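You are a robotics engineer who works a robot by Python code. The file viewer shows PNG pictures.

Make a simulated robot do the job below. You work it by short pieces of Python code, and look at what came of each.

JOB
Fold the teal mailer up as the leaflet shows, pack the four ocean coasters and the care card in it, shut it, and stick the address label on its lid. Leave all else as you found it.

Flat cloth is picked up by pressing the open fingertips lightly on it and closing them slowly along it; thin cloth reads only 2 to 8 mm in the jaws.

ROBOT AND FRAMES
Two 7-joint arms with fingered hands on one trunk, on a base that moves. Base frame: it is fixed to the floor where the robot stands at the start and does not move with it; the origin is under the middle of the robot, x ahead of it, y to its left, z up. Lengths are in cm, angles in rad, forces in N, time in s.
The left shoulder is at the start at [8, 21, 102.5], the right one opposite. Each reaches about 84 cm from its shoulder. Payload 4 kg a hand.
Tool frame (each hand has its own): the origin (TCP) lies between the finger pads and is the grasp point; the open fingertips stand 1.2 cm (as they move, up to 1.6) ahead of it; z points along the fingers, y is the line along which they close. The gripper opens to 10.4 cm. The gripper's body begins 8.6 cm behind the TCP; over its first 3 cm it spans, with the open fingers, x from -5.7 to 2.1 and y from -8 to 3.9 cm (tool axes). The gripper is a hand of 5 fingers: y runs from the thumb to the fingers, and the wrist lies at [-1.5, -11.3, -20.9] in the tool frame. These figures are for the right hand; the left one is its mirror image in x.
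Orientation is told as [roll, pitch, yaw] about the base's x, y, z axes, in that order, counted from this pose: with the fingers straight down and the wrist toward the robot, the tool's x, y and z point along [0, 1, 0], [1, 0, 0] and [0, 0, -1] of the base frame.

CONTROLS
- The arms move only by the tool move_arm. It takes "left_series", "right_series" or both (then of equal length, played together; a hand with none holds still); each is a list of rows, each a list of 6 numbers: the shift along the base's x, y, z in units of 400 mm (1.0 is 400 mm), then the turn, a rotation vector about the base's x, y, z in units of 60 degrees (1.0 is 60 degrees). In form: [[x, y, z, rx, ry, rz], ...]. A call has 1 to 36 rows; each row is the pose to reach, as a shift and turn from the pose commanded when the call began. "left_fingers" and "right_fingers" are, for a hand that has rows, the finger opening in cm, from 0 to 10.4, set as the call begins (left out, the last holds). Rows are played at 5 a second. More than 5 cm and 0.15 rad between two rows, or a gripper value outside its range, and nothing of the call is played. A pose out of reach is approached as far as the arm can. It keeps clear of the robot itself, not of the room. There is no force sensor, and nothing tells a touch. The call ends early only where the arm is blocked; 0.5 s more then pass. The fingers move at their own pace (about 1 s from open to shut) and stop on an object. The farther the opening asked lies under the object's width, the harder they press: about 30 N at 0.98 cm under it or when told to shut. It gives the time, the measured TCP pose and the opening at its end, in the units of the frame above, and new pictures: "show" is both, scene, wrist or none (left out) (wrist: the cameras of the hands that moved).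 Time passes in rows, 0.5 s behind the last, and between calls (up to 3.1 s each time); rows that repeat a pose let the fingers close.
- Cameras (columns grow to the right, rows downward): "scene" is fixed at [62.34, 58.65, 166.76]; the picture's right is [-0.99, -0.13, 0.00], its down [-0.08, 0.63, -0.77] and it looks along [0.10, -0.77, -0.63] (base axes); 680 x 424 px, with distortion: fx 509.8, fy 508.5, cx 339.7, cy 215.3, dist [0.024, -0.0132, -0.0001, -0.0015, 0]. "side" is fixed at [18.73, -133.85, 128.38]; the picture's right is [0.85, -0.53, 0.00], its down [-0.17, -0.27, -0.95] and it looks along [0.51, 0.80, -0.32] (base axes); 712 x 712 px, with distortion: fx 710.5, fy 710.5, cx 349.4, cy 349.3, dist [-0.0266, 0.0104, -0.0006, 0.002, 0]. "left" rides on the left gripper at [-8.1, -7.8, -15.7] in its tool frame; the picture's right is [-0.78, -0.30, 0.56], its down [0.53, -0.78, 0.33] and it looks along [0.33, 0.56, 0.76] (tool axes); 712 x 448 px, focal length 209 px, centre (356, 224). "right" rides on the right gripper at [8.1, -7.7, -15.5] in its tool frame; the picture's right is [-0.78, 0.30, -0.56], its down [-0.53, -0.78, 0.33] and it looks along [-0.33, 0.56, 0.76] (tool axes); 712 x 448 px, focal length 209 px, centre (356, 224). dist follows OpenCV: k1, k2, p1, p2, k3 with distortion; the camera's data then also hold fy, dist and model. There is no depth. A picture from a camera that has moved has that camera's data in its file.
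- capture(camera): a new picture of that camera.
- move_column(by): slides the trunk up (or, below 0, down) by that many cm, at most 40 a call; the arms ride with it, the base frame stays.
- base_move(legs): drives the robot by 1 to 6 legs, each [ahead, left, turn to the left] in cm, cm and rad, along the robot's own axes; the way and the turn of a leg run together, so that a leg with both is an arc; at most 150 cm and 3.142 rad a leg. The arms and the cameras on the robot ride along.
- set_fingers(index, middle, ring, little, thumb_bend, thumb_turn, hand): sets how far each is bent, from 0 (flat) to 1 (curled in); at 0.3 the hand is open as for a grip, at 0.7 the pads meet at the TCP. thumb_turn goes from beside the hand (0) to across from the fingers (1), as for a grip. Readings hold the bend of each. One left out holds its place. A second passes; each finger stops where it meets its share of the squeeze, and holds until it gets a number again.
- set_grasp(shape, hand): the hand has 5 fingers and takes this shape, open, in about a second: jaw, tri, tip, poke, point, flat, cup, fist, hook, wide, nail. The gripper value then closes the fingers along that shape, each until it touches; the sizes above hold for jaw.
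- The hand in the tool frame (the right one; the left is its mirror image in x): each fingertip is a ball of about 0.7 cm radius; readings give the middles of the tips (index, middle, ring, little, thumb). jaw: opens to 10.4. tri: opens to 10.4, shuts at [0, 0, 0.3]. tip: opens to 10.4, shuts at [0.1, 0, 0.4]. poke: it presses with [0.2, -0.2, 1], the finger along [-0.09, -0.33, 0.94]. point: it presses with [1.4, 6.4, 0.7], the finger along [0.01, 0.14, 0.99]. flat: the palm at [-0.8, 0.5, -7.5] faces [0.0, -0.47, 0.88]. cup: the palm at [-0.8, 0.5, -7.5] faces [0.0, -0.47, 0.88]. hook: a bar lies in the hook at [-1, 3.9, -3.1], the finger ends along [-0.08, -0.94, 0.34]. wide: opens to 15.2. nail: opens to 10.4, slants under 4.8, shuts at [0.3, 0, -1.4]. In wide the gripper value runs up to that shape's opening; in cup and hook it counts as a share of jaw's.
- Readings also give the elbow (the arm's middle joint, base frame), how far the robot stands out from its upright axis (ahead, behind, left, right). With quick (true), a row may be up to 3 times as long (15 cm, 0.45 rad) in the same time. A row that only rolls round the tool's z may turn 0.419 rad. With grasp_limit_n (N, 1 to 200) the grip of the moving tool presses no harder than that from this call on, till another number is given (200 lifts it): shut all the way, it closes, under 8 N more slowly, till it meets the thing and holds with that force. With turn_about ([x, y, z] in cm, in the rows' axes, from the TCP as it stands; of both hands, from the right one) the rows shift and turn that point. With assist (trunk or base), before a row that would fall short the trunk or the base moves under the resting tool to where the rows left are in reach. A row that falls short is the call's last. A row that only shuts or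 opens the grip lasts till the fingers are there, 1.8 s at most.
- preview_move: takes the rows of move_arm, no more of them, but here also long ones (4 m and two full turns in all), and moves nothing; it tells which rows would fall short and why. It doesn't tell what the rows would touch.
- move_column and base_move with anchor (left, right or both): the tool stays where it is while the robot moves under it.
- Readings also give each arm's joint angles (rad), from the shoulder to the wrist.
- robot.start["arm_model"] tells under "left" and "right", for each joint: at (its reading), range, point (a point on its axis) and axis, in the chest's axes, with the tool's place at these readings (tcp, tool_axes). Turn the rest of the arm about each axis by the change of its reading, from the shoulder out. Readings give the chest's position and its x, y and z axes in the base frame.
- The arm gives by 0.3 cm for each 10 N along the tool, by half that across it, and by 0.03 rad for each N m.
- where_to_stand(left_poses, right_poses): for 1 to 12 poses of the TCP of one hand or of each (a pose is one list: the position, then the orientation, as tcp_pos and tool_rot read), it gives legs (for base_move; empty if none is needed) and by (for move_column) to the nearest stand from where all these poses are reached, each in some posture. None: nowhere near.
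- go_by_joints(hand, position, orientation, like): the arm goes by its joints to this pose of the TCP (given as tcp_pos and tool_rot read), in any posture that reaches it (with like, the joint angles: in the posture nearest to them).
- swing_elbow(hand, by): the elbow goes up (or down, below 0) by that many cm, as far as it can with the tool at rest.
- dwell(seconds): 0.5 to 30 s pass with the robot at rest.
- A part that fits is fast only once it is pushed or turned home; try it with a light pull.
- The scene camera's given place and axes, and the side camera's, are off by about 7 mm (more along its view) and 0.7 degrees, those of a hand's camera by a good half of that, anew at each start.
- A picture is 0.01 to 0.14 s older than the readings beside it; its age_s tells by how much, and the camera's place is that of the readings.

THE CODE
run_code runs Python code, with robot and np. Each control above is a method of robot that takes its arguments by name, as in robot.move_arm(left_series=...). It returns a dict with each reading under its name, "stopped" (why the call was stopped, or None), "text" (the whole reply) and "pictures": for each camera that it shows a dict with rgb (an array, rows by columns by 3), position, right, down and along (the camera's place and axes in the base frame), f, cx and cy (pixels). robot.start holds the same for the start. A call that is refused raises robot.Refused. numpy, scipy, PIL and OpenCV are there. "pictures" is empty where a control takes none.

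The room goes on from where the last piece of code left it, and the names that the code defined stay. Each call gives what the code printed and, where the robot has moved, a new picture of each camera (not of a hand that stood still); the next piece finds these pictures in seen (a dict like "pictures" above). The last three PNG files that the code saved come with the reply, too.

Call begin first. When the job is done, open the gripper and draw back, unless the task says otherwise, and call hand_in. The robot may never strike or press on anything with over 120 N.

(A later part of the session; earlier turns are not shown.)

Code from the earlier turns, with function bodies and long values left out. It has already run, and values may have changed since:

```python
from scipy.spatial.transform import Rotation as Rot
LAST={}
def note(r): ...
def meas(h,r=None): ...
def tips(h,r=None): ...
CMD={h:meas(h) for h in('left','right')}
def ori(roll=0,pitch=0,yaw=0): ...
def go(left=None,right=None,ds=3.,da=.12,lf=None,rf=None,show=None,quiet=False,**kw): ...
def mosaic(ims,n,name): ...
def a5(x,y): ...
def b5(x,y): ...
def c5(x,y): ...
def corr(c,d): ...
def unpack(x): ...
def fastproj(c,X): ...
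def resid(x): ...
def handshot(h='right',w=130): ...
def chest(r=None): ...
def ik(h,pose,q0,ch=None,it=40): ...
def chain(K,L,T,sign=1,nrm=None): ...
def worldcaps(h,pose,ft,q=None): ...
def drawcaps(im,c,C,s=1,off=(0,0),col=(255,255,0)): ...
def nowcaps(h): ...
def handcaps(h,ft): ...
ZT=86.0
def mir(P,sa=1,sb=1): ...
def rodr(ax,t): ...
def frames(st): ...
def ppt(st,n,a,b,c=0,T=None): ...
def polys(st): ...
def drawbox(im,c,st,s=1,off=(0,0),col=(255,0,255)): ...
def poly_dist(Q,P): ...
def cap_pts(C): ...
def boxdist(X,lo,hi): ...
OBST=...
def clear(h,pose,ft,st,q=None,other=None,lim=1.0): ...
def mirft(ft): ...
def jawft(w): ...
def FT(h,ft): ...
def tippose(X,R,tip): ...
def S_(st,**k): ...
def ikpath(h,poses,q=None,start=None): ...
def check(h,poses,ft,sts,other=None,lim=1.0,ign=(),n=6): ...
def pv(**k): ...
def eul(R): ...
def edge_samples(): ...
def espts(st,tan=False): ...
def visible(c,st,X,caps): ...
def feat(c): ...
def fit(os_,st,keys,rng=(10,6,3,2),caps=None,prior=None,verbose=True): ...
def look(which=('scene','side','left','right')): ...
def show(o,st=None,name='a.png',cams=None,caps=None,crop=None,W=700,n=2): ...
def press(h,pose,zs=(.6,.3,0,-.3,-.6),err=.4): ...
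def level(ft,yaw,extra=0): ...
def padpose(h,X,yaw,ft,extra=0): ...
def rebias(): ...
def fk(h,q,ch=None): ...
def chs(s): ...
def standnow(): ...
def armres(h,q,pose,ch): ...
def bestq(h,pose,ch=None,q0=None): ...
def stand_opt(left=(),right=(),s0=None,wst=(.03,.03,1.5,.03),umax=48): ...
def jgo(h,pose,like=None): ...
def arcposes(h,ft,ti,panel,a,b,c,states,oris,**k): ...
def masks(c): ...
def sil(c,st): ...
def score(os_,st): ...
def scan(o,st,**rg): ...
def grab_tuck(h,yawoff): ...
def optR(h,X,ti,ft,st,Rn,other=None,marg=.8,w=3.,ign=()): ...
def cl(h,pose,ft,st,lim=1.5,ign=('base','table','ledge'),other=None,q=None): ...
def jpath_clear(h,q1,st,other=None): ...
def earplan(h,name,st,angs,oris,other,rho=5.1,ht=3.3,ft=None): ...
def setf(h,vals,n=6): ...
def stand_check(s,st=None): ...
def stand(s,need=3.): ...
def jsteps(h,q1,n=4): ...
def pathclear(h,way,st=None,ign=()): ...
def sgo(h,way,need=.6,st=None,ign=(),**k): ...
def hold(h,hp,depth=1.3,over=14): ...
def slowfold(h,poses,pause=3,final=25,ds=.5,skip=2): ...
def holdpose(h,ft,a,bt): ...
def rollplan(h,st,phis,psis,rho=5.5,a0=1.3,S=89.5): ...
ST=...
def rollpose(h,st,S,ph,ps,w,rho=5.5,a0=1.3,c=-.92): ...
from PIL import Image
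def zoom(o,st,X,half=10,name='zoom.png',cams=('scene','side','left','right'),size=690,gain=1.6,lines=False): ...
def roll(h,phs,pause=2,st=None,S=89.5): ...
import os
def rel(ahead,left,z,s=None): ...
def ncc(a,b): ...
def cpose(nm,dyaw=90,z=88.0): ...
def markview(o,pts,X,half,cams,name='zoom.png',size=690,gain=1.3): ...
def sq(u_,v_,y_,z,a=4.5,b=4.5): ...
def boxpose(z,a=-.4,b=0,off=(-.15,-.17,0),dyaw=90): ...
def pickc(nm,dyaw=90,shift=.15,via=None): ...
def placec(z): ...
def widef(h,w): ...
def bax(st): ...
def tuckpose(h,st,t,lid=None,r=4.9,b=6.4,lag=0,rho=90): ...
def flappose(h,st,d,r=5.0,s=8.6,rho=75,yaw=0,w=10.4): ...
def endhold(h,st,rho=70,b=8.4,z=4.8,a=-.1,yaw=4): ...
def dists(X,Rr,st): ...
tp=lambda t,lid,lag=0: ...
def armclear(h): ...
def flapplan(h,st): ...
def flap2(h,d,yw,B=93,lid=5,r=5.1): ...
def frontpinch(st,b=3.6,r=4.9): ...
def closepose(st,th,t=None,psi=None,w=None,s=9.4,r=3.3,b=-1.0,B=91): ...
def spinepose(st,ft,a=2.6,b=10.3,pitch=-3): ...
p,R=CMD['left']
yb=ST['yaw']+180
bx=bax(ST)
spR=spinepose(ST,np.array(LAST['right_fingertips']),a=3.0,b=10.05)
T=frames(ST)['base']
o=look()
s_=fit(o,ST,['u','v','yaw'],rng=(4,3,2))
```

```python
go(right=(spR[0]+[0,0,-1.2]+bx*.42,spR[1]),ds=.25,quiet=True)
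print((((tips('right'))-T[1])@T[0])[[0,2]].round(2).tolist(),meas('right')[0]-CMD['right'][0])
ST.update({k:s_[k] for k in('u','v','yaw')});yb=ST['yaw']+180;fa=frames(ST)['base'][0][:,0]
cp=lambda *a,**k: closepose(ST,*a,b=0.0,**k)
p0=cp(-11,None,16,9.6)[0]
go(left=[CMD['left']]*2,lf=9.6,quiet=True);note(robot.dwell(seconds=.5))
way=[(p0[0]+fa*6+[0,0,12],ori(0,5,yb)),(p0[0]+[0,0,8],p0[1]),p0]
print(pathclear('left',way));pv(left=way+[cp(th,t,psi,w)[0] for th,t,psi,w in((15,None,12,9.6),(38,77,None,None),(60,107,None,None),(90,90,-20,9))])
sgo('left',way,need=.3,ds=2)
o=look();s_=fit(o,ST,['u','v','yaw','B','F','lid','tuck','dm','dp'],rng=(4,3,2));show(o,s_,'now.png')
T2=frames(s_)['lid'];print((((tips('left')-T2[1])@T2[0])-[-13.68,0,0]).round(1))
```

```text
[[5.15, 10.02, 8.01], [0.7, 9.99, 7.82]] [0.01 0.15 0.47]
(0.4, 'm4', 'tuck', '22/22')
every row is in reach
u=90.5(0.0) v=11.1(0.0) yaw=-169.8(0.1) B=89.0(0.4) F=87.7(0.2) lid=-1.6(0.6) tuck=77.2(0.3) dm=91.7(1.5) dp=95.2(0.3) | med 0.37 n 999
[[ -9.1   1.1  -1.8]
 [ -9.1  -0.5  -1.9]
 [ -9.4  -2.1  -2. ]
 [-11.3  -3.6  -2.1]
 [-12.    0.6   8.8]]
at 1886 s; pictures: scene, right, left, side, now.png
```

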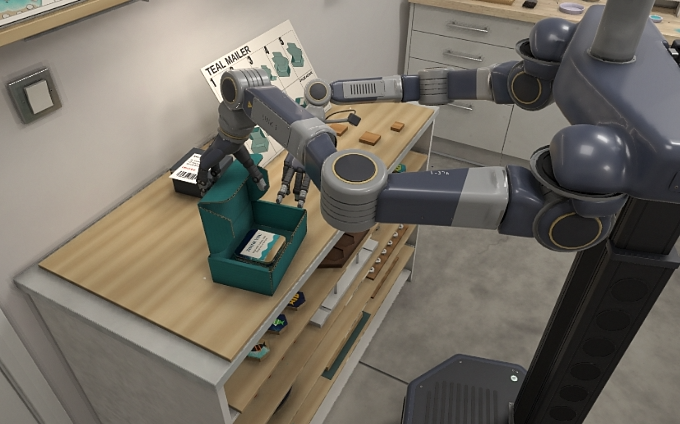

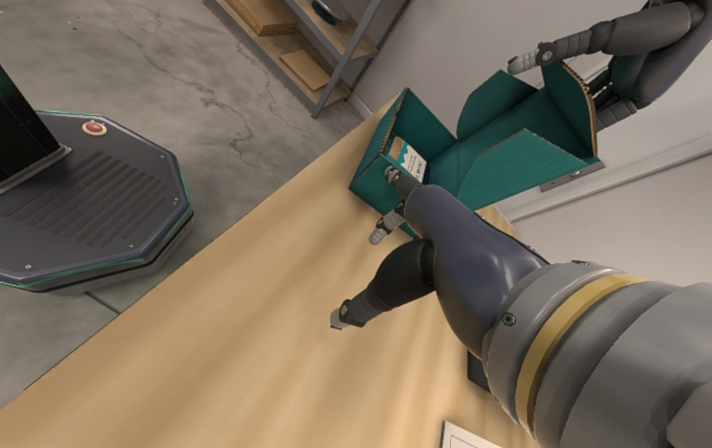

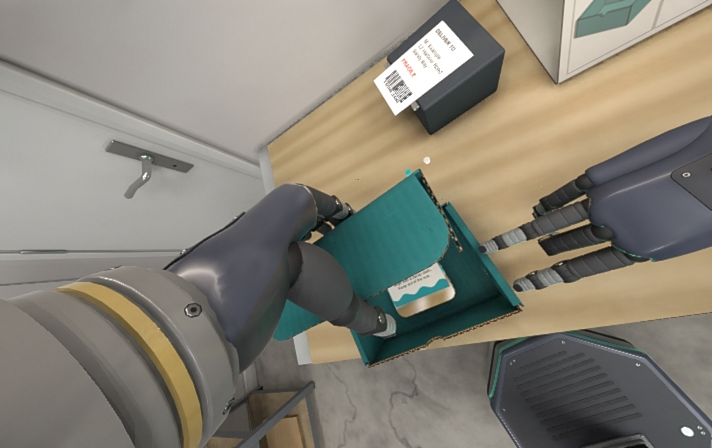

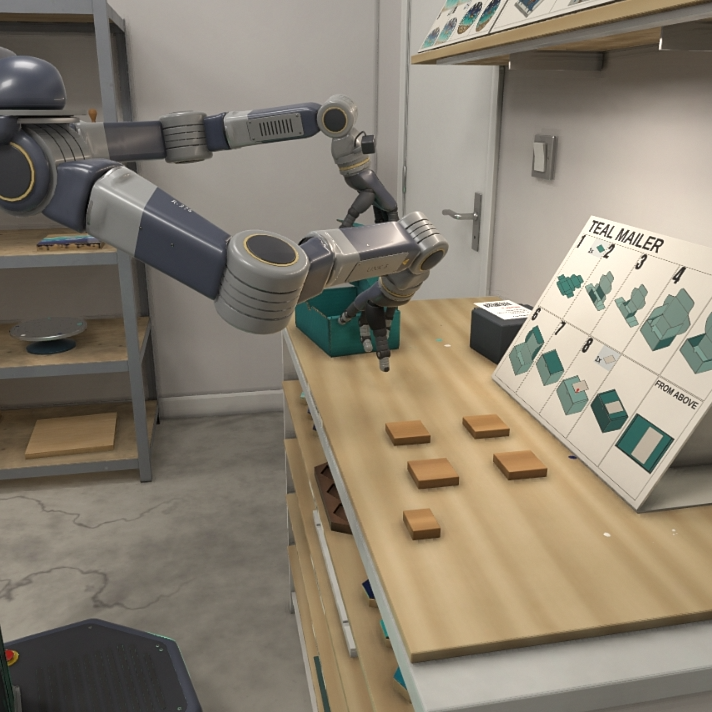

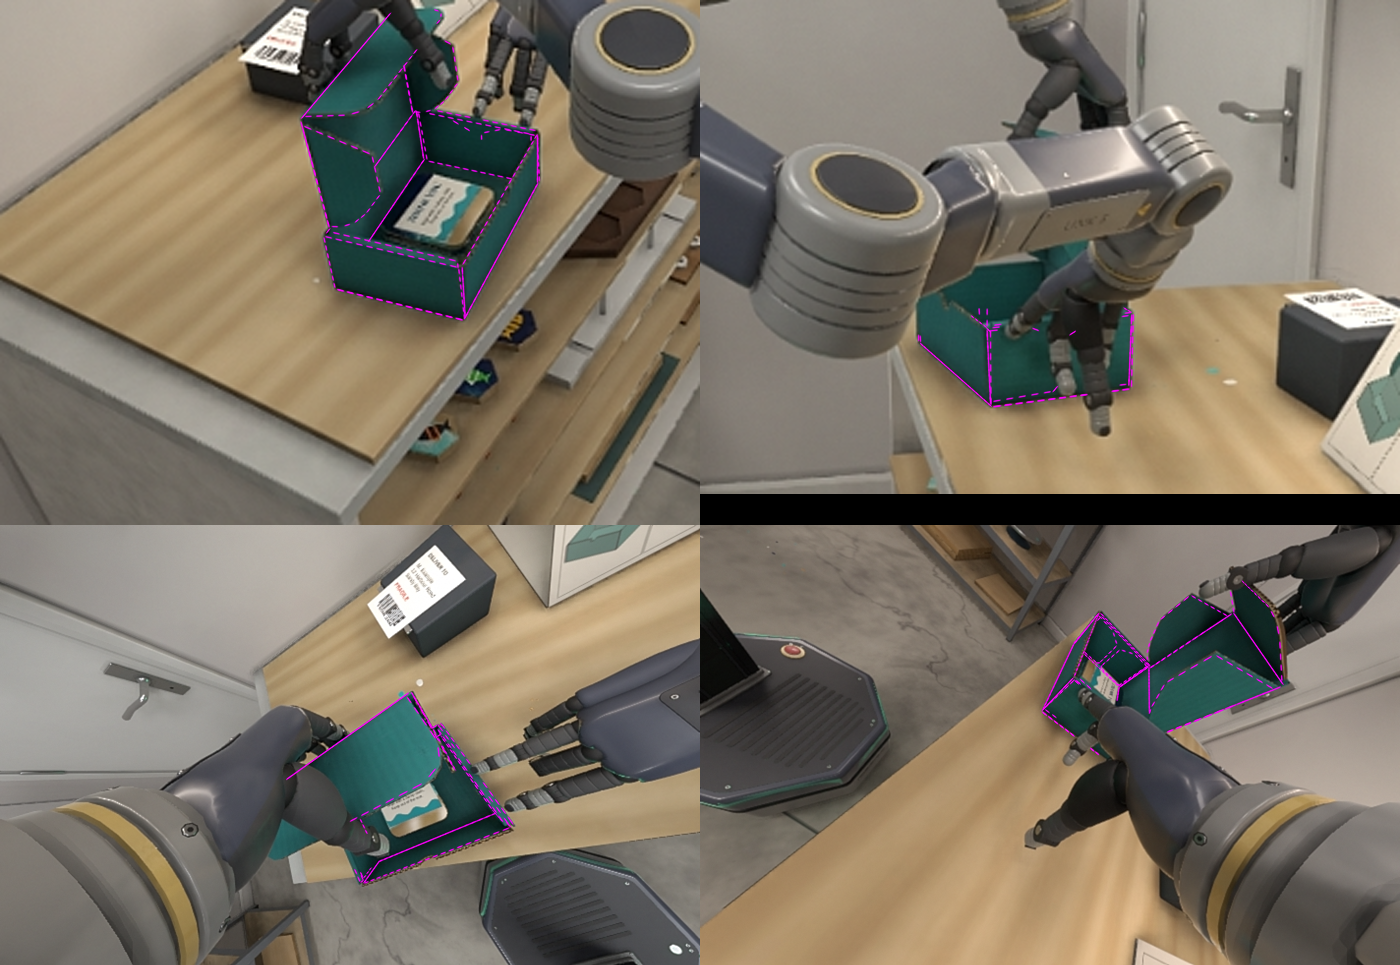

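```python
ST.update({k:s_[k] for k in('u','v','yaw','B','F','lid','tuck')});yb=ST['yaw']+180;bx=bax(ST);fa=frames(ST)['base'][0][:,0]
p,R=CMD['right'];go(right=[(p+bx*1.5+[0,0,.5],R),(p+bx*4+fa*3+[0,0,8],R)],ds=1,quiet=True)
p,R=CMD['left'];go(left=[(p+[0,0,8],R)],ds=1.5,quiet=True);sgo('left',[(p+fa*16-bx*20+[0,0,10],ori(-10,0,yb-20))])
note(robot.set_grasp(shape='fist',hand='right'));print(LAST['right_fingertips'])
CAMT={'right':(np.array([8.1,-7.7,-15.5]),np.array([[-.78,.30,-.56],[-.53,-.78,.33],[-.33,.56,.76]])),'left':(np.array([-8.1,-7.8,-15.7]),np.array([[-.78,-.30,.56],[.53,-.78,.33],[.33,.56,.76]]))}
def campose(h,C,X,n=4000,need=1.5,st=None,seed=0):
    rng=np.random.default_rng(seed);t,A=CAMT[h];ft=np.array(LAST[h+'_fingertips']);out=[];d=np.array(X)-C;sg=1 if h=='right' else -1
    for _ in range(n):
        R=ori(rng.uniform(-70,70),rng.uniform(-70,30),rng.uniform(-70,100)*sg);q=A@(R.T@d)
        if q[2]<=0:continue
        x,y=209*q[0]/q[2]*sg,209*q[1]/q[2]
        if abs(x)>280 or abs(y)>170 or (x>-40 and y>-70):continue
        p=(C-R@t,R);c=clear(h,p,ft,st or ST,None,None,need)
        if not c: out.append((np.hypot(x,y),p))
    out.sort(key=lambda r:r[0]);res=[]
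    for r,p in out[:25]:
        q,cost=bestq(h,p);c=clear(h,p,ft,st or ST,q,None,need)
        if cost<1.5 and not c:res.append((r+cost*60,p,q))
    res.sort(key=lambda r:r[0]);return res
r1=campose('right',ppt(ST,'base',16,9.9,9.5),ppt(ST,'base',6.4,9.9,7.2));print([(round(r[0]),r[1][0].round(0),eul(r[1][1])) for r in r1[:3]])
r2=campose('right',ppt(ST,'base',11,2,14),ppt(ST,'base',1,9.5,0));print([(round(r[0]),r[1][0].round(0),eul(r[1][1])) for r in r2[:3]])
```

```text
[[0.46, -0.58, -5.45], [-1.01, -0.76, -5.17], [-2.47, -1.09, -5.57], [-3.74, -0.93, -6.37], [2.02, 1.9, -1.99]]
[(54, array([95., -4., 94.]), array([-43., -24.,  52.])), (59, array([95., -5., 92.]), array([-26., -35.,  38.])), (63, array([95., -4., 95.]), array([-52., -20.,  56.]))]
[(90, array([91., -6., 91.]), array([-31.,  -1.,  13.])), (93, array([91., -6., 91.]), array([-31.,  -2.,  13.])), (96, array([87., -7., 90.]), array([-32.,  11.,   6.]))]
at 1895 s; pictures: scene, right, left, side
```

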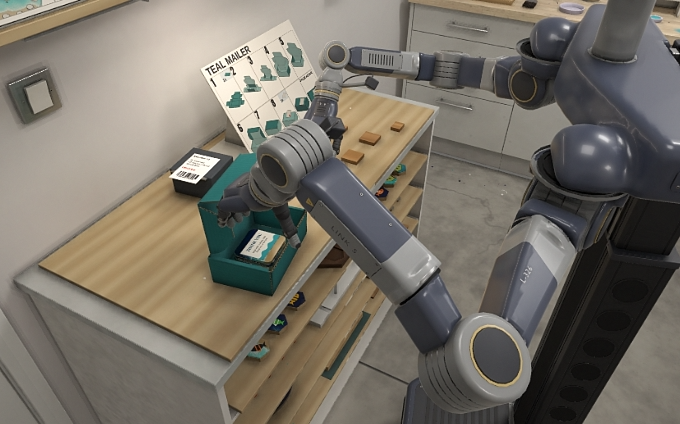

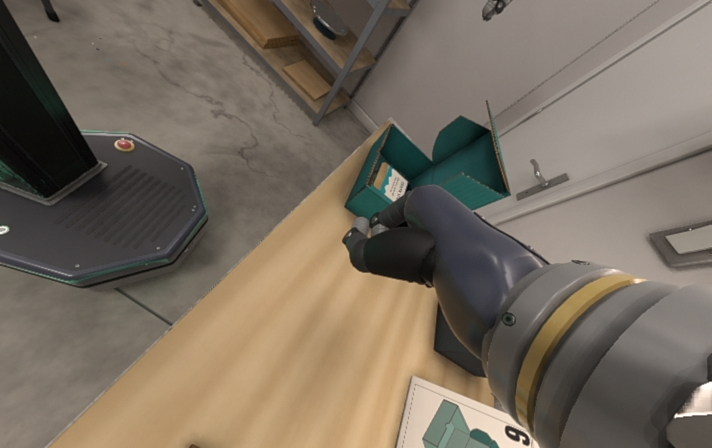

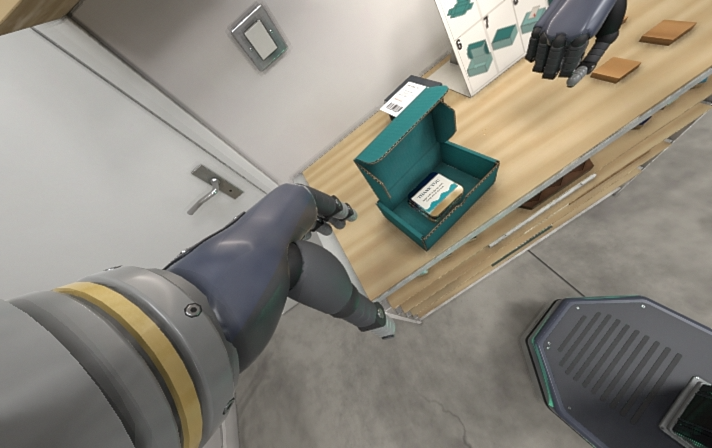

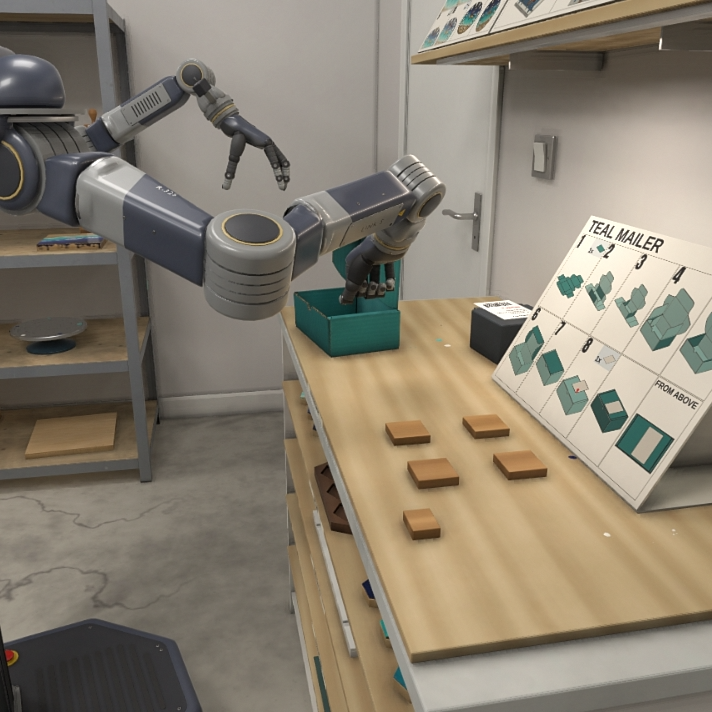

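```python
p2=r2[0][1];p1=r1[1][1]
sgo('right',[(p2[0]+bx*5+[-2,0,8],p2[1]),p2]);note(robot.dwell(seconds=.6));oa=look(('right',));print(armclear('right'))
sgo('right',[(p2[0]+bx*2+[0,0,3],p2[1]),p1]);note(robot.dwell(seconds=.6));ob=look(('right',));print(armclear('right'))
zoom(oa,ST,ppt(ST,'base',0,9.5,2),half=8,cams=('right',),name='za.png',size=1100,gain=2.2)
zoom(ob,ST,ppt(ST,'base',6.4,9.9,7.0),half=2.2,cams=('right',),name='zb.png',size=700,gain=1.8)
zoom(ob,ST,ppt(ST,'base',6.4,9.9,7.0),half=2.2,cams=('right',),name='zc.png',size=700,gain=1.8,lines=('Sp','Pp','Ip','F'))
mosaic([np.array(Image.open(n)) for n in('zb.png','zc.png')],2,'zbc.png');os.remove('zb.png');os.remove('zc.png')
```

```text
[]
[]
at 1903 s; pictures: scene, right, side, za.png, zbc.png
```

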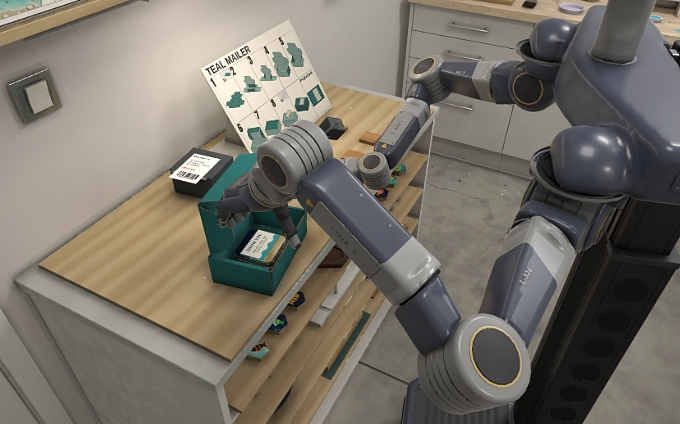

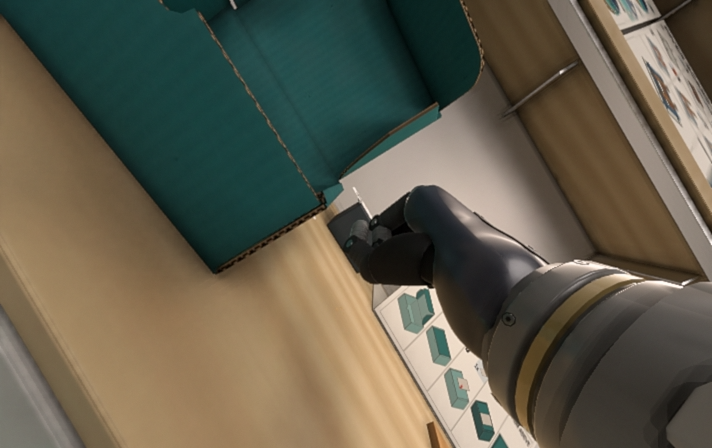

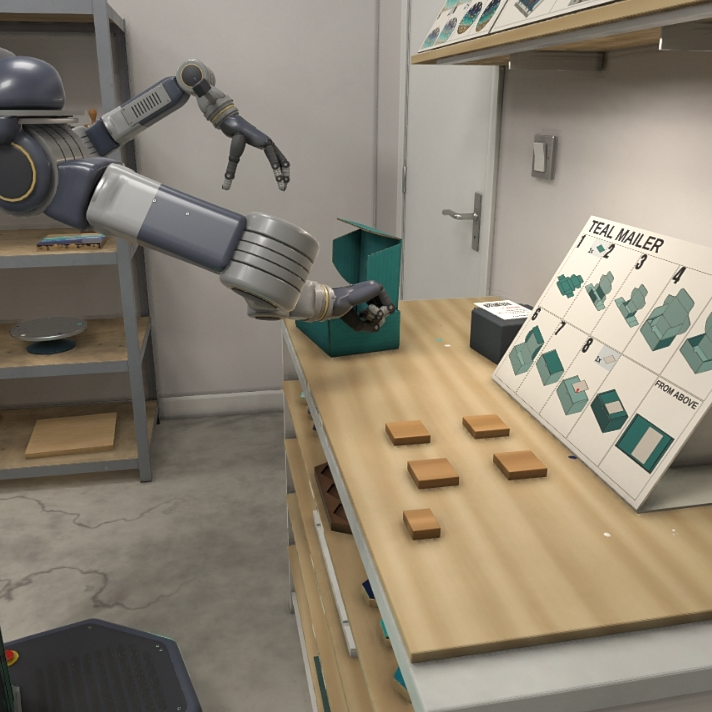

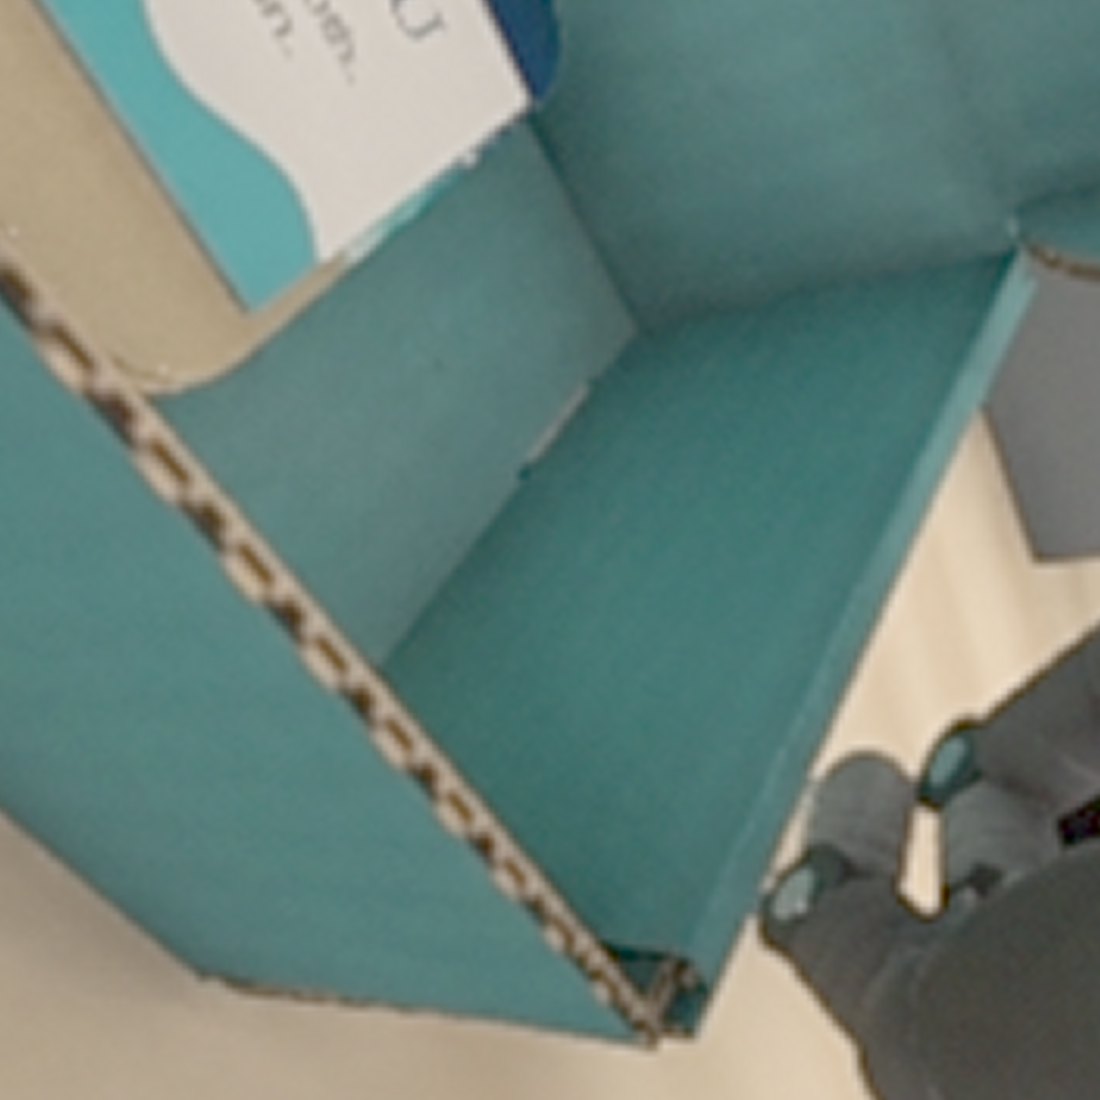

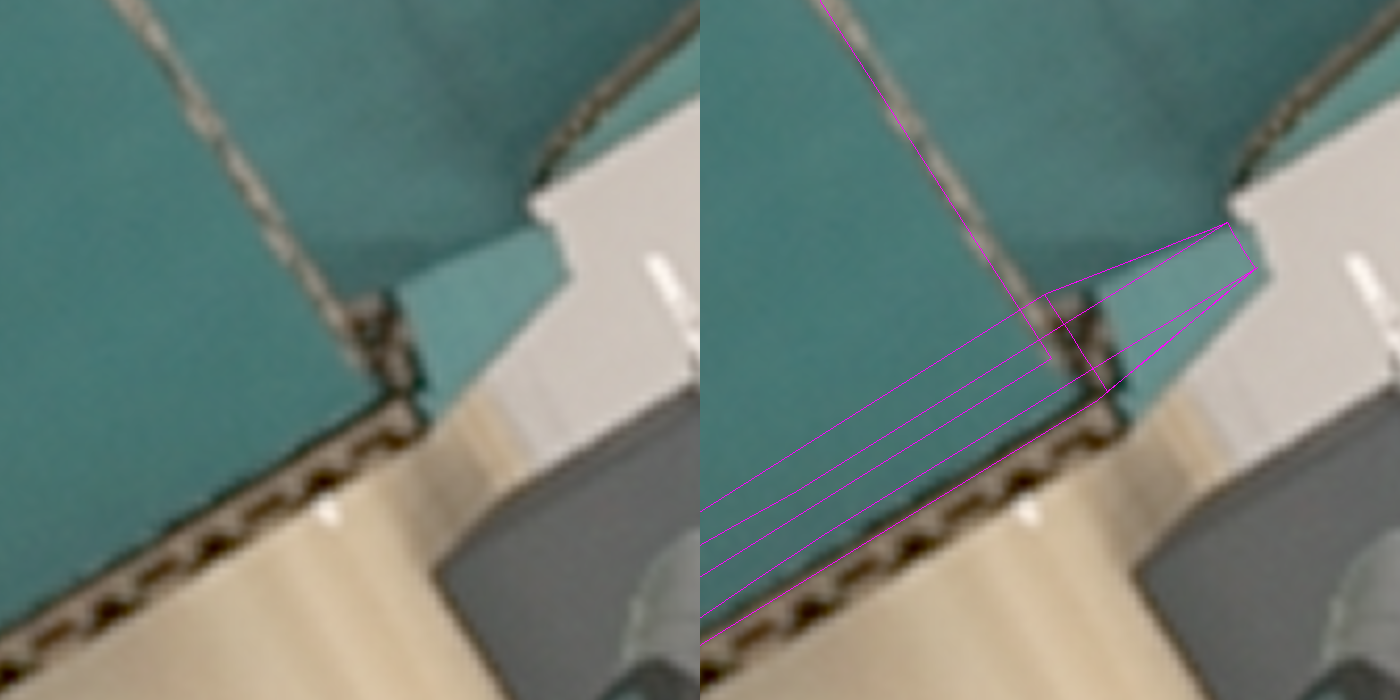

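```python
p,R=CMD['right']
hR=endhold('right',ST,rho=70,b=7.7,z=4.8,a=.6,yaw=5)
sgo('right',[(p+bx*5+fa*4+[0,0,7],R),(hR[0]+bx*12+fa*3+[0,0,7],hR[1])])
note(robot.set_grasp(shape='wide',hand='right'));go(right=[CMD['right']]*4,rf=15.2,quiet=True)
o=look();s_=fit(o,ST,['u','v','yaw','B','F','lid','tuck','dm','dp'],rng=(4,3,2))
ST.update({k:s_[k] for k in('u','v','yaw','B','F','lid','tuck','dm','dp')});yb=ST['yaw']+180;bx=bax(ST);fa=frames(ST)['base'][0][:,0]
ftw=np.array(LAST['right_fingertips']);print(ftw)
hR=endhold('right',ST,rho=70,b=7.7,z=4.8,a=.3,yaw=5)
T=frames(ST)['base'];print((((hR[0]+ftw@hR[1].T)-T[1])@T[0]).round(1));print(cl('right',hR,ftw,ST,1.5,ign=('eBp','eFp','ledge')))
oth=worldcaps('right',hR,ftw)
cp=lambda *a,**k: closepose(ST,*a,**{**dict(b=2.5,s=10.8,r=4.0),**k})
CP=[]
for th,t in((-3,78),(0,92),(15,95),(30,97),(45,102),(54,107),(60,107),(66,104)):
    p,s_,psi,w=cp(th,t);CP.append(p);print(th,t,'psi %.0f w %.1f'%(psi,w),p[0].round(1),cl('left',p,FT('left',jawft(w)),s_,1.0,other=oth),'|',cl('left',p,FT('left',jawft(w)),None,9,other=oth,ign=tuple(OBST)))
check('left',CP,FT('left',jawft(4)),ST,lim=-9);check('right',[(hR[0]+bx*5,hR[1]),hR],ftw,ST,lim=1,ign=('eBp','eFp','ledge'))
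```

```text
u=90.4(0.0) v=11.2(0.0) yaw=-169.9(0.1) B=90.1(0.4) F=89.2(0.3) lid=-3.6(0.7) tuck=79.5(0.6) dm=90.3(0.7) dp=96.8(0.9) | med 0.45 n 1081
[[ 0.67  8.26 -1.45]
 [-1.08  8.32 -1.24]
 [-2.83  8.28 -1.64]
 [-4.58  7.81 -3.72]
 [ 0.   -8.32 -1.57]]
[[-8.   8.1  5.8]
 [-8.1  8.5  4.1]
 [-8.2  9.5  2.6]
 [-7.9 12.1  1.6]
 [ 8.5  9.9  5.2]]
m0/Sp:-0.4 m0/B:-0.2 m0/Pp:-0.0 p0/Sp:0.2 p0/Pp:0.2 m0/Ip:0.3 t0/B:0.3 m0/lid:0.4
-3 78 psi 43 w 4.6 [ 96.8   9.8 106.3] t1/lid:0.1 t0/lid:0.1 t4/tuck:0.1 t2/lid:0.4 | 
0 92 psi 30 w 4.3 [ 96.    9.6 105.8] t1/lid:0.1 t0/lid:0.1 t4/tuck:0.1 t2/lid:0.3 | 
15 95 psi 13 w 4.3 [ 92.8   9.  104.9] t1/lid:0.1 t0/lid:0.1 t4/tuck:0.1 t2/lid:0.3 t3/lid:1.0 | 
30 97 psi -3 w 4.2 [ 90.    8.5 103.3] t1/lid:0.1 t0/lid:0.1 t4/tuck:0.1 t2/lid:0.3 t3/lid:0.9 | 
45 102 psi -21 w 4.1 [ 87.8   8.1 100.9] t1/lid:0.1 t0/lid:0.1 t4/tuck:0.1 t2/lid:0.3 t3/lid:0.8 t3/tuck:1.0 | 
54 107 psi -34 w 3.9 [86.8  8.  99.1] t1/lid:0.1 t0/lid:0.1 t4/tuck:0.1 t2/lid:0.3 t3/lid:0.8 t3/tuck:0.9 | t4/other:8.3 m4/other:8.8
60 107 psi -40 w 3.9 [86.3  7.9 98. ] t1/lid:0.1 t0/lid:0.1 t4/tuck:0.1 t2/lid:0.3 t3/lid:0.8 t3/tuck:0.9 | t4/other:7.5 m4/other:7.7
66 104 psi -44 w 4.0 [85.7  7.8 96.8] t1/lid:0.1 t0/lid:0.1 t4/tuck:0.1 t2/lid:0.3 t4/F:0.6 t3/lid:0.8 t3/tuck:0.9 | t4/other:6.8 m4/other:6.9 p4/other:8.1
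0 [ 96.85   9.75 106.27] ik 8.2 16.3 j4 0.00 
1 [ 95.97   9.59 105.79] ik 2.6 4.8 j4 0.00 
2 [ 92.8    9.03 104.91] ik 0.0 0.0 j2 0.48 
3 [ 89.98   8.53 103.26] ik 0.0 0.0 j2 0.48 
4 [ 87.76   8.14 100.85] ik 0.0 0.0 j2 0.55 
5 [86.82  7.97 99.13] ik 0.0 0.0 j3 0.60 
6 [86.27  7.87 97.98] ik 0.0 0.0 j3 0.52 
7 [85.74  7.78 96.83] ik 0.0 0.0 j3 0.46 
0 [92.36 -1.41 90.8 ] ik 0.0 0.0 j3 0.41 
1 [91.48  3.52 90.8 ] ik 0.0 0.0 j3 0.49 m0/Sp:-0.4 m0/B:-0.2 m0/Pp:-0.0 p0/Sp:0.2 p0/Pp:0.2 m0/Ip:0.3
at 1910 s; pictures: scene, right, side
```

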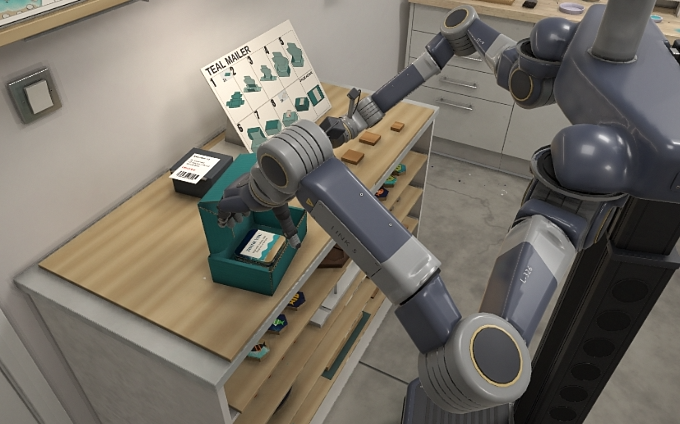

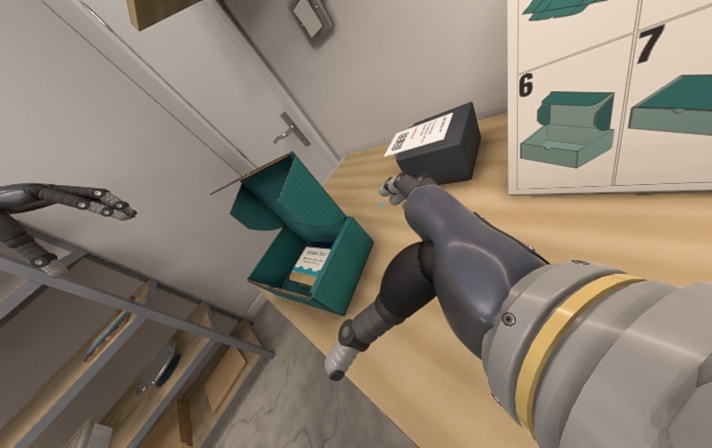

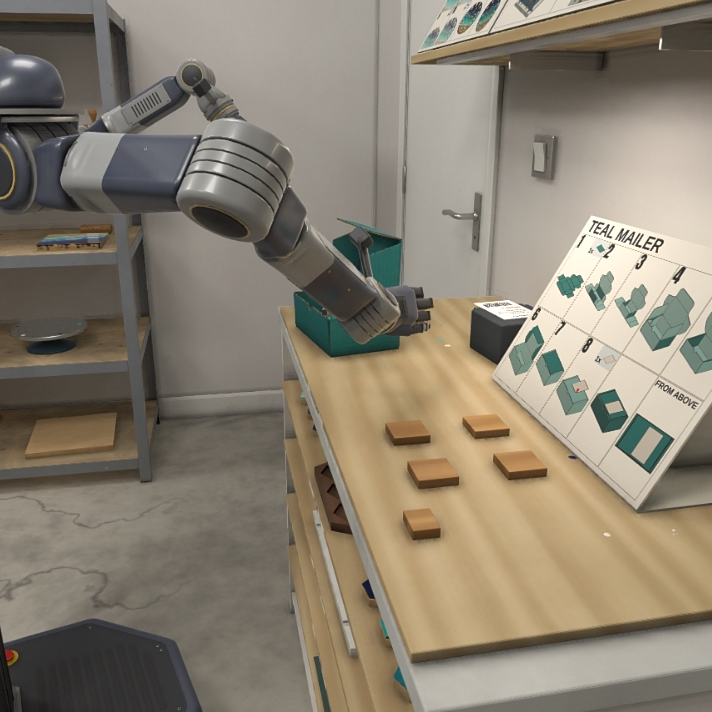

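```python
import inspect
o=look()
Xc=ppt(ST,'base',0,0)+[0,0,7]
zoom(o,ST,Xc,half=22,name='zoom.png',lines=False)
show(o,ST,'a.png')
print(meas('left'),meas('right'),standnow())
```

```text
(array([ 75.19,  27.95, 114.06]), array([[ 0.17,  0.98, -0.03],
       [ 0.97, -0.18, -0.17],
       [-0.17,  0.  , -0.99]])) (array([90.61, -9.15, 97.93]), array([[-0.09,  0.97, -0.25],
       [ 0.33,  0.26,  0.91],
       [ 0.94,  0.  , -0.34]])) [ 32.51 -10.16   0.26 122.25]
at 1910 s; pictures: zoom.png, a.png
```

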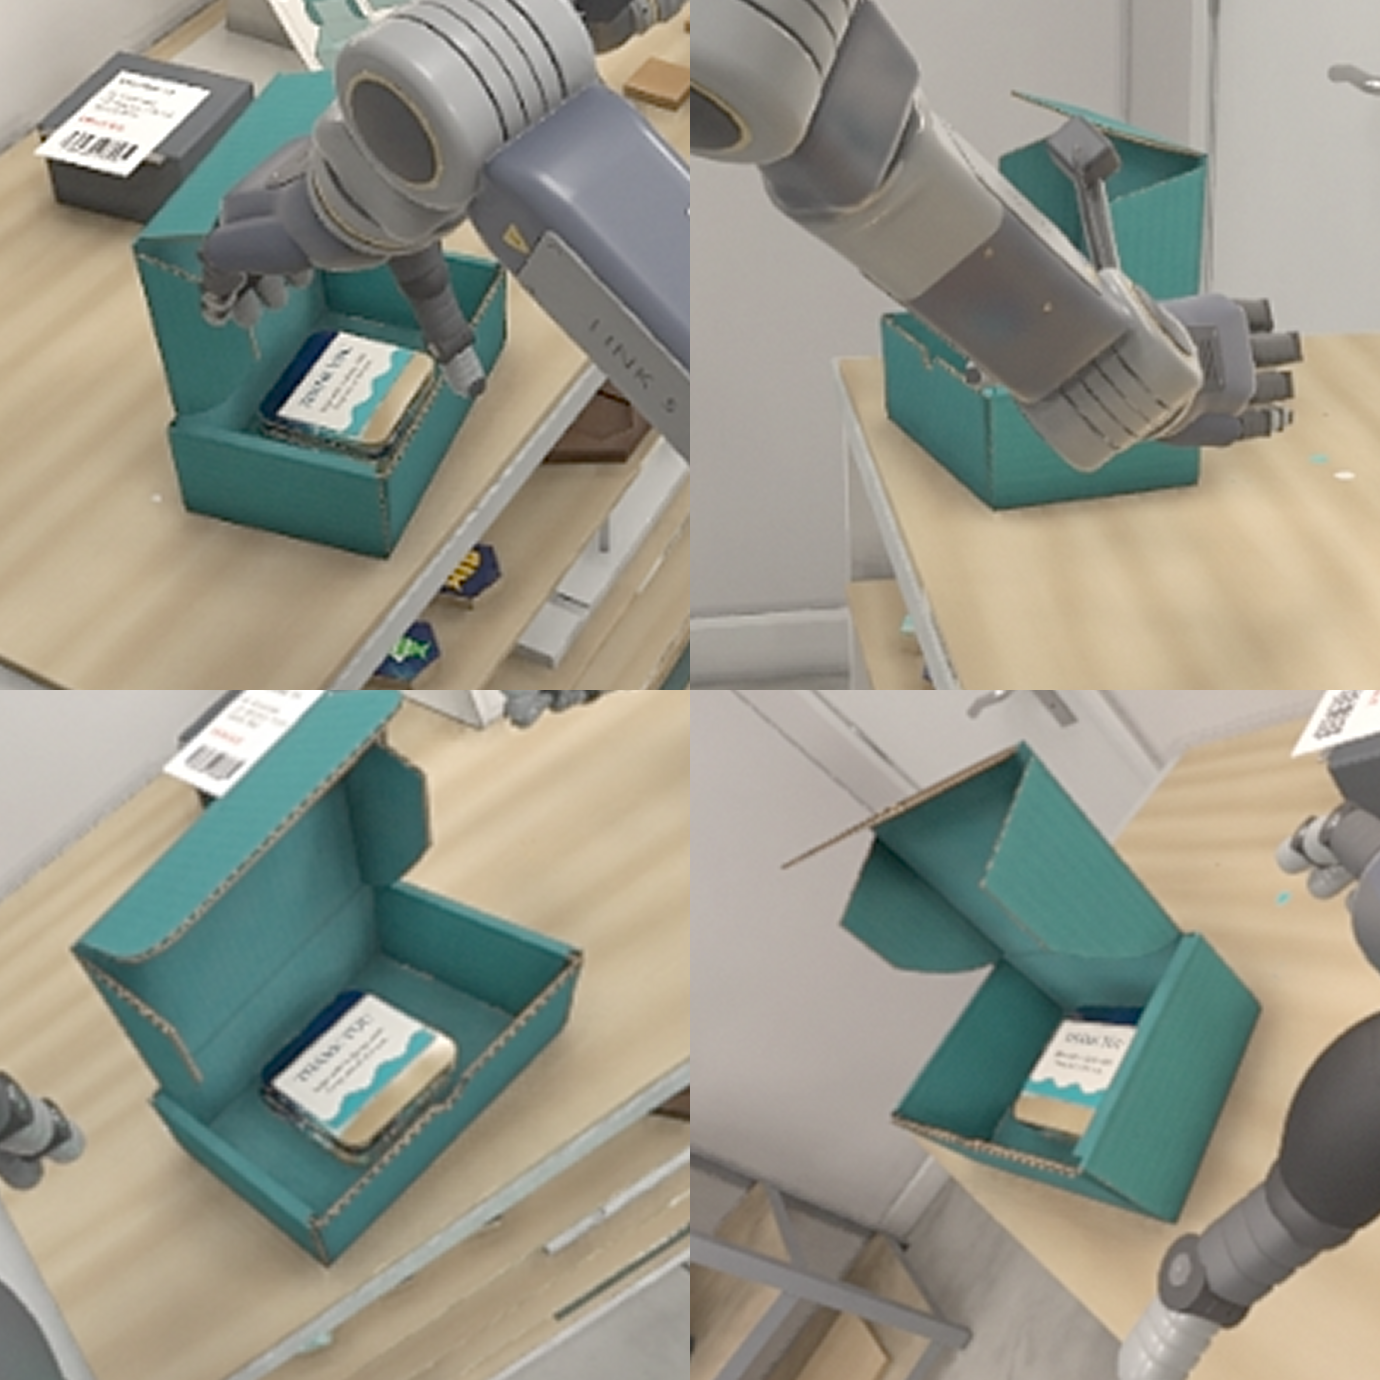

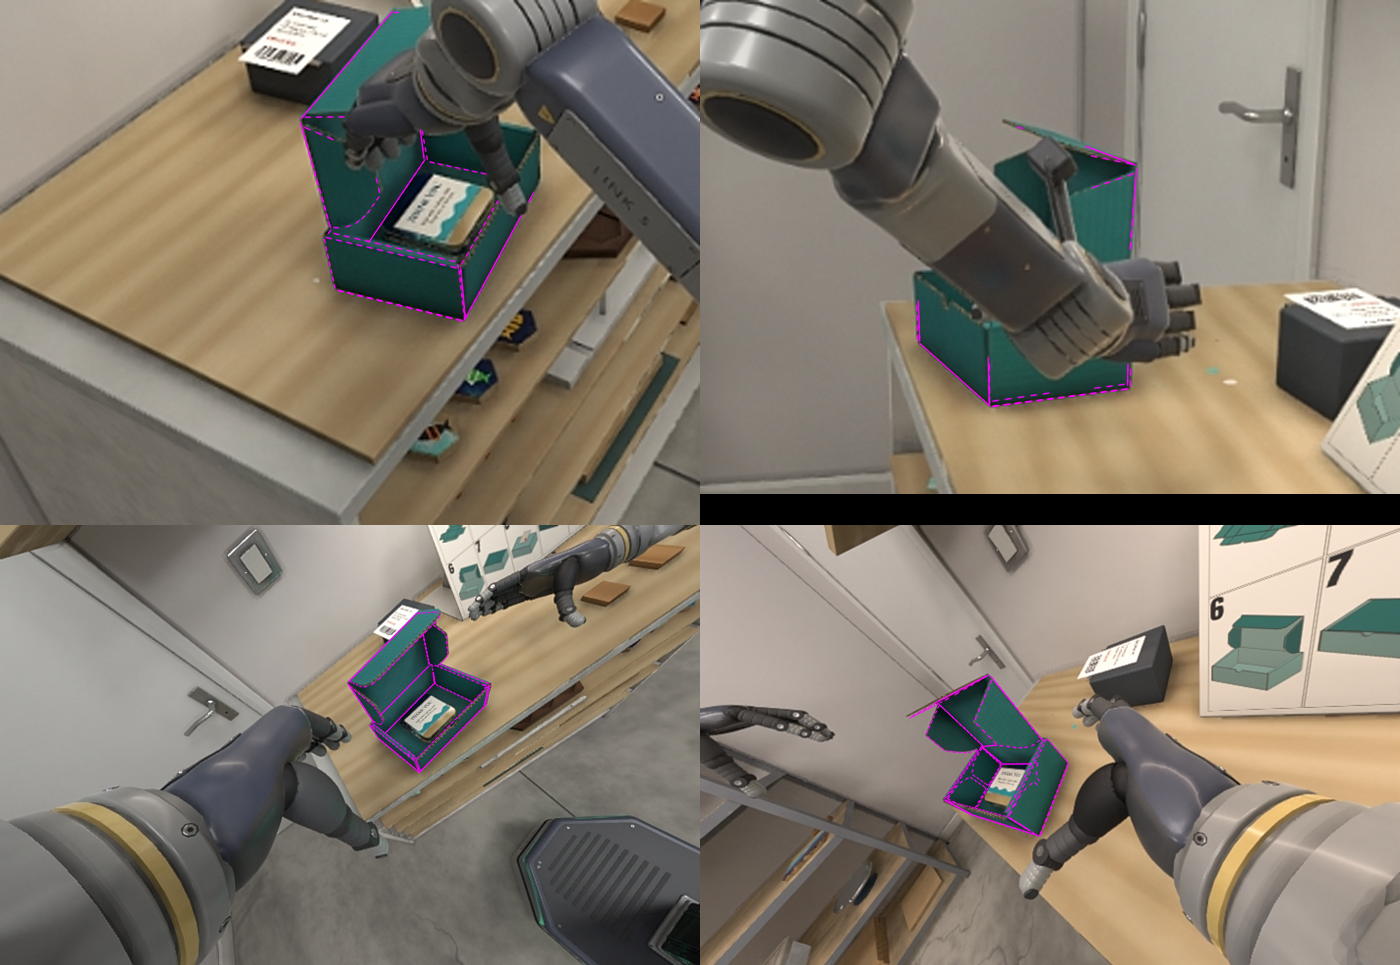

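```python
hR=endhold('right',ST,rho=70,b=8.4,z=4.6,a=.1,yaw=5)
ftR=np.array(LAST['right_fingertips'])
print(ftR)
print(cl('right',hR,ftR,ST,lim=1.6,ign=('base',)))
Rb,tb=frames(ST)['base']
print(((hR[0]+ftR@hR[1].T)-tb)@Rb)
plan=[(-11,None,16,9.6),(0,None,16,9.6),(8,None,16,9.6),(15,95),(30,97),(45,102),(54,107),(60,107),(66,104),(75,90,-30,9),(90,88,-20,9)]
P=[cp(*a) for a in plan]
for a,(p,s_,psi,w) in zip(plan,P):
    print(a,p[0].round(1),'psi %.1f w %.1f'%(psi,w),cl('left',p,FT('left',jawft(w)),s_,lim=1.0,other=worldcaps('right',hR,ftR)))
s,qs=stand_opt(left=[P[i][0] for i in (0,3,5,8,10)],right=[hR])
```

```text
[[ 0.67  8.26 -1.45]
 [-1.08  8.32 -1.24]
 [-2.83  8.28 -1.64]
 [-4.58  7.81 -3.72]
 [ 0.   -8.32 -1.57]]
m0/Sp:0.1 m0/B:0.4 m0/eBp:0.4 t0/Sp:0.5 t0/B:0.6 t0/eBp:0.6 m0/Pp:0.6 t4/Sp:0.6
[[-8.23  8.81  5.58]
 [-8.32  9.2   3.86]
 [-8.37 10.18  2.35]
 [-8.12 12.76  1.42]
 [ 8.26 10.59  4.99]]
(-11, None, 16, 9.6) [ 95.1   9.4 105.5] psi 16.0 w 9.6 t3/lid:-0.0 t3/tuck:-0.0 m0/lid:0.1 m0/tuck:0.1 t0/lid:0.1 t1/lid:0.1 m3/lid:0.1 m3/tuck:0.1
(0, None, 16, 9.6) [ 93.1   9.1 105.9] psi 16.0 w 9.6 t1/lid:0.1 t0/lid:0.1 t2/lid:0.2 t3/lid:0.4 t3/tuck:0.4 m0/lid:0.4 m0/tuck:0.5 m3/lid:0.5
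(8, None, 16, 9.6) [ 91.6   8.8 105.9] psi 16.0 w 9.6 t1/lid:0.1 t0/lid:0.1 t2/lid:0.3 m0/lid:0.6 m0/tuck:0.8 t3/lid:0.8 t3/tuck:0.8 m3/lid:0.8
(15, 95) [ 92.8   9.  104.9] psi 13.4 w 4.3 t1/lid:0.1 t0/lid:0.1 t4/tuck:0.1 t2/lid:0.3 t3/lid:1.0
(30, 97) [ 90.    8.5 103.3] psi -2.9 w 4.2 t1/lid:0.1 t0/lid:0.1 t4/tuck:0.1 t2/lid:0.3 t3/lid:0.9
(45, 102) [ 87.8   8.1 100.9] psi -21.3 w 4.1 t1/lid:0.1 t0/lid:0.1 t4/tuck:0.1 t2/lid:0.3 t3/lid:0.8 t3/tuck:1.0
(54, 107) [86.8  8.  99.1] psi -33.8 w 3.9 t1/lid:0.1 t0/lid:0.1 t4/tuck:0.1 t2/lid:0.3 t3/lid:0.8 t3/tuck:0.9
(60, 107) [86.3  7.9 98. ] psi -39.8 w 3.9 t1/lid:0.1 t0/lid:0.1 t4/tuck:0.1 t2/lid:0.3 t3/lid:0.8 t3/tuck:0.9
(66, 104) [85.7  7.8 96.8] psi -43.7 w 4.0 t1/lid:0.1 t0/lid:0.1 t4/tuck:0.1 t2/lid:0.3 t4/F:0.6 t3/lid:0.8 t3/tuck:0.9
(75, 90, -30, 9) [82.6  7.2 94.6] psi -30.0 w 9.0 t1/lid:0.1 t0/lid:0.1 t2/lid:0.4
(90, 88, -20, 9) [81.7  7.1 92.7] psi -20.0 w 9.0 t1/lid:0.1 t0/lid:0.1 t2/lid:0.5
stand 34.0 -10.9 12.3 125.7 cost 1.0
  left [ 0.17  1.47 -1.2   0.87  1.04 -1.48  0.6 ] 0.2
  left [ 0.25  1.42 -1.23  1.08  1.   -1.49  0.71] 0.1
  left [ 0.59  1.01 -1.49  1.8   0.12 -1.29  1.15] 0.1
  left [ 0.73  0.91 -1.98  1.79 -0.64 -1.21  1.69] 0.2
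  left [ 0.73  0.91 -1.84  1.87 -0.1  -1.25  1.38] 0.2
  right [ 0.53  0.63 -1.12  1.    1.97 -0.57 -0.18] 0.2
at 1910 s; pictures: none, as the robot has not moved
```

```python
def rightstop(st,bt=6.5,at=7.65,zt=4.6,rho=70,yaw=-30,ft=None):
    ft=np.array(LAST['right_fingertips']) if ft is None else ft
    X=ppt(st,'base',at,bt);X[2]=ZT+zt;R=ori(rho,0,st['yaw']+180+yaw);return tippose(X,R,ft[4])
for yw in (-15,-25,-35):
  for rho in (65,75):
    h=rightstop(ST,yaw=yw,rho=rho)
    print(yw,rho,h[0].round(1),cl('right',h,ftR,ST,lim=1.3,ign=('base',)))
    print('   ',(((h[0]+ftR@h[1].T)-tb)@Rb).round(1).tolist(), bestq('right',h,chs(standnow()))[0].round(2))
```

```text
-15 65 [92.4  4.1 89.9] t4/F:0.0 p4/Sp:0.3 p4/F:0.6 p4/eFp:0.6 m4/Sp:0.6 m4/F:0.6 m4/eFp:0.6 t3/table:0.7
    [[-8.5, 10.4, 5.0], [-8.4, 11.0, 3.3], [-8.1, 12.0, 1.9], [-6.9, 14.4, 1.2], [7.6, 6.5, 4.4]] [ 0.66  0.53 -1.21  1.35  0.6  -0.33  1.19]
-15 75 [92.5  4.2 90.2] t3/table:0.0 t4/F:0.0 m3/table:0.2 p3/table:0.4 palm/table:0.6 p4/Sp:0.6 m4/Sp:0.7 m4/F:0.7
    [[-8.4, 10.5, 5.1], [-8.4, 10.8, 3.3], [-8.2, 11.6, 1.7], [-7.1, 13.8, 0.6], [7.6, 6.5, 4.4]] [ 0.65  0.46 -1.15  1.27  1.29 -0.19  0.52]
-25 65 [92.4  2.6 89.9] t4/F:0.0 t3/table:0.7 m3/table:0.9 p4/Sp:1.0 m4/F:1.1 p4/F:1.1 p4/eFp:1.1 m4/eFp:1.2
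    [[-7.5, 13.2, 5.0], [-7.4, 13.7, 3.3], [-6.9, 14.7, 1.9], [-5.3, 16.8, 1.2], [7.6, 6.5, 4.4]] [ 0.75  0.57 -1.44  1.44 -0.15 -0.41  2.07]
-25 75 [92.5  2.7 90.2] t3/table:0.0 t4/F:0.0 m3/table:0.2 p3/table:0.4 palm/table:0.6 t3/ledge:0.8 m3/ledge:1.0 m4/F:1.2
    [[-7.5, 13.2, 5.1], [-7.4, 13.5, 3.3], [-7.1, 14.2, 1.7], [-5.6, 16.3, 0.6], [7.6, 6.5, 4.4]] [ 0.62  0.31 -1.04  1.37  0.26 -0.17  1.42]
-35 65 [92.2  1.2 89.9] t4/F:0.0 t3/table:0.7 m3/table:0.9
    [[-6.2, 15.7, 5.0], [-5.9, 16.2, 3.3], [-5.2, 17.1, 1.9], [-3.3, 18.9, 1.2], [7.6, 6.5, 4.4]] [ 0.76  0.68 -1.66  1.51 -0.47 -0.69  2.6 ]
-35 75 [92.2  1.3 90.2] t3/table:0.0 t4/F:0.0 m3/table:0.2 p3/table:0.4 palm/table:0.6 t3/ledge:0.8 m3/ledge:1.0 t2/table:1.2
    [[-6.1, 15.8, 5.1], [-6.0, 16.0, 3.3], [-5.5, 16.7, 1.7], [-3.7, 18.4, 0.6], [7.6, 6.5, 4.4]] [ 0.79  0.36 -1.38  1.44 -0.79 -0.38  2.6 ]
at 1910 s; pictures: none, as the robot has not moved
```

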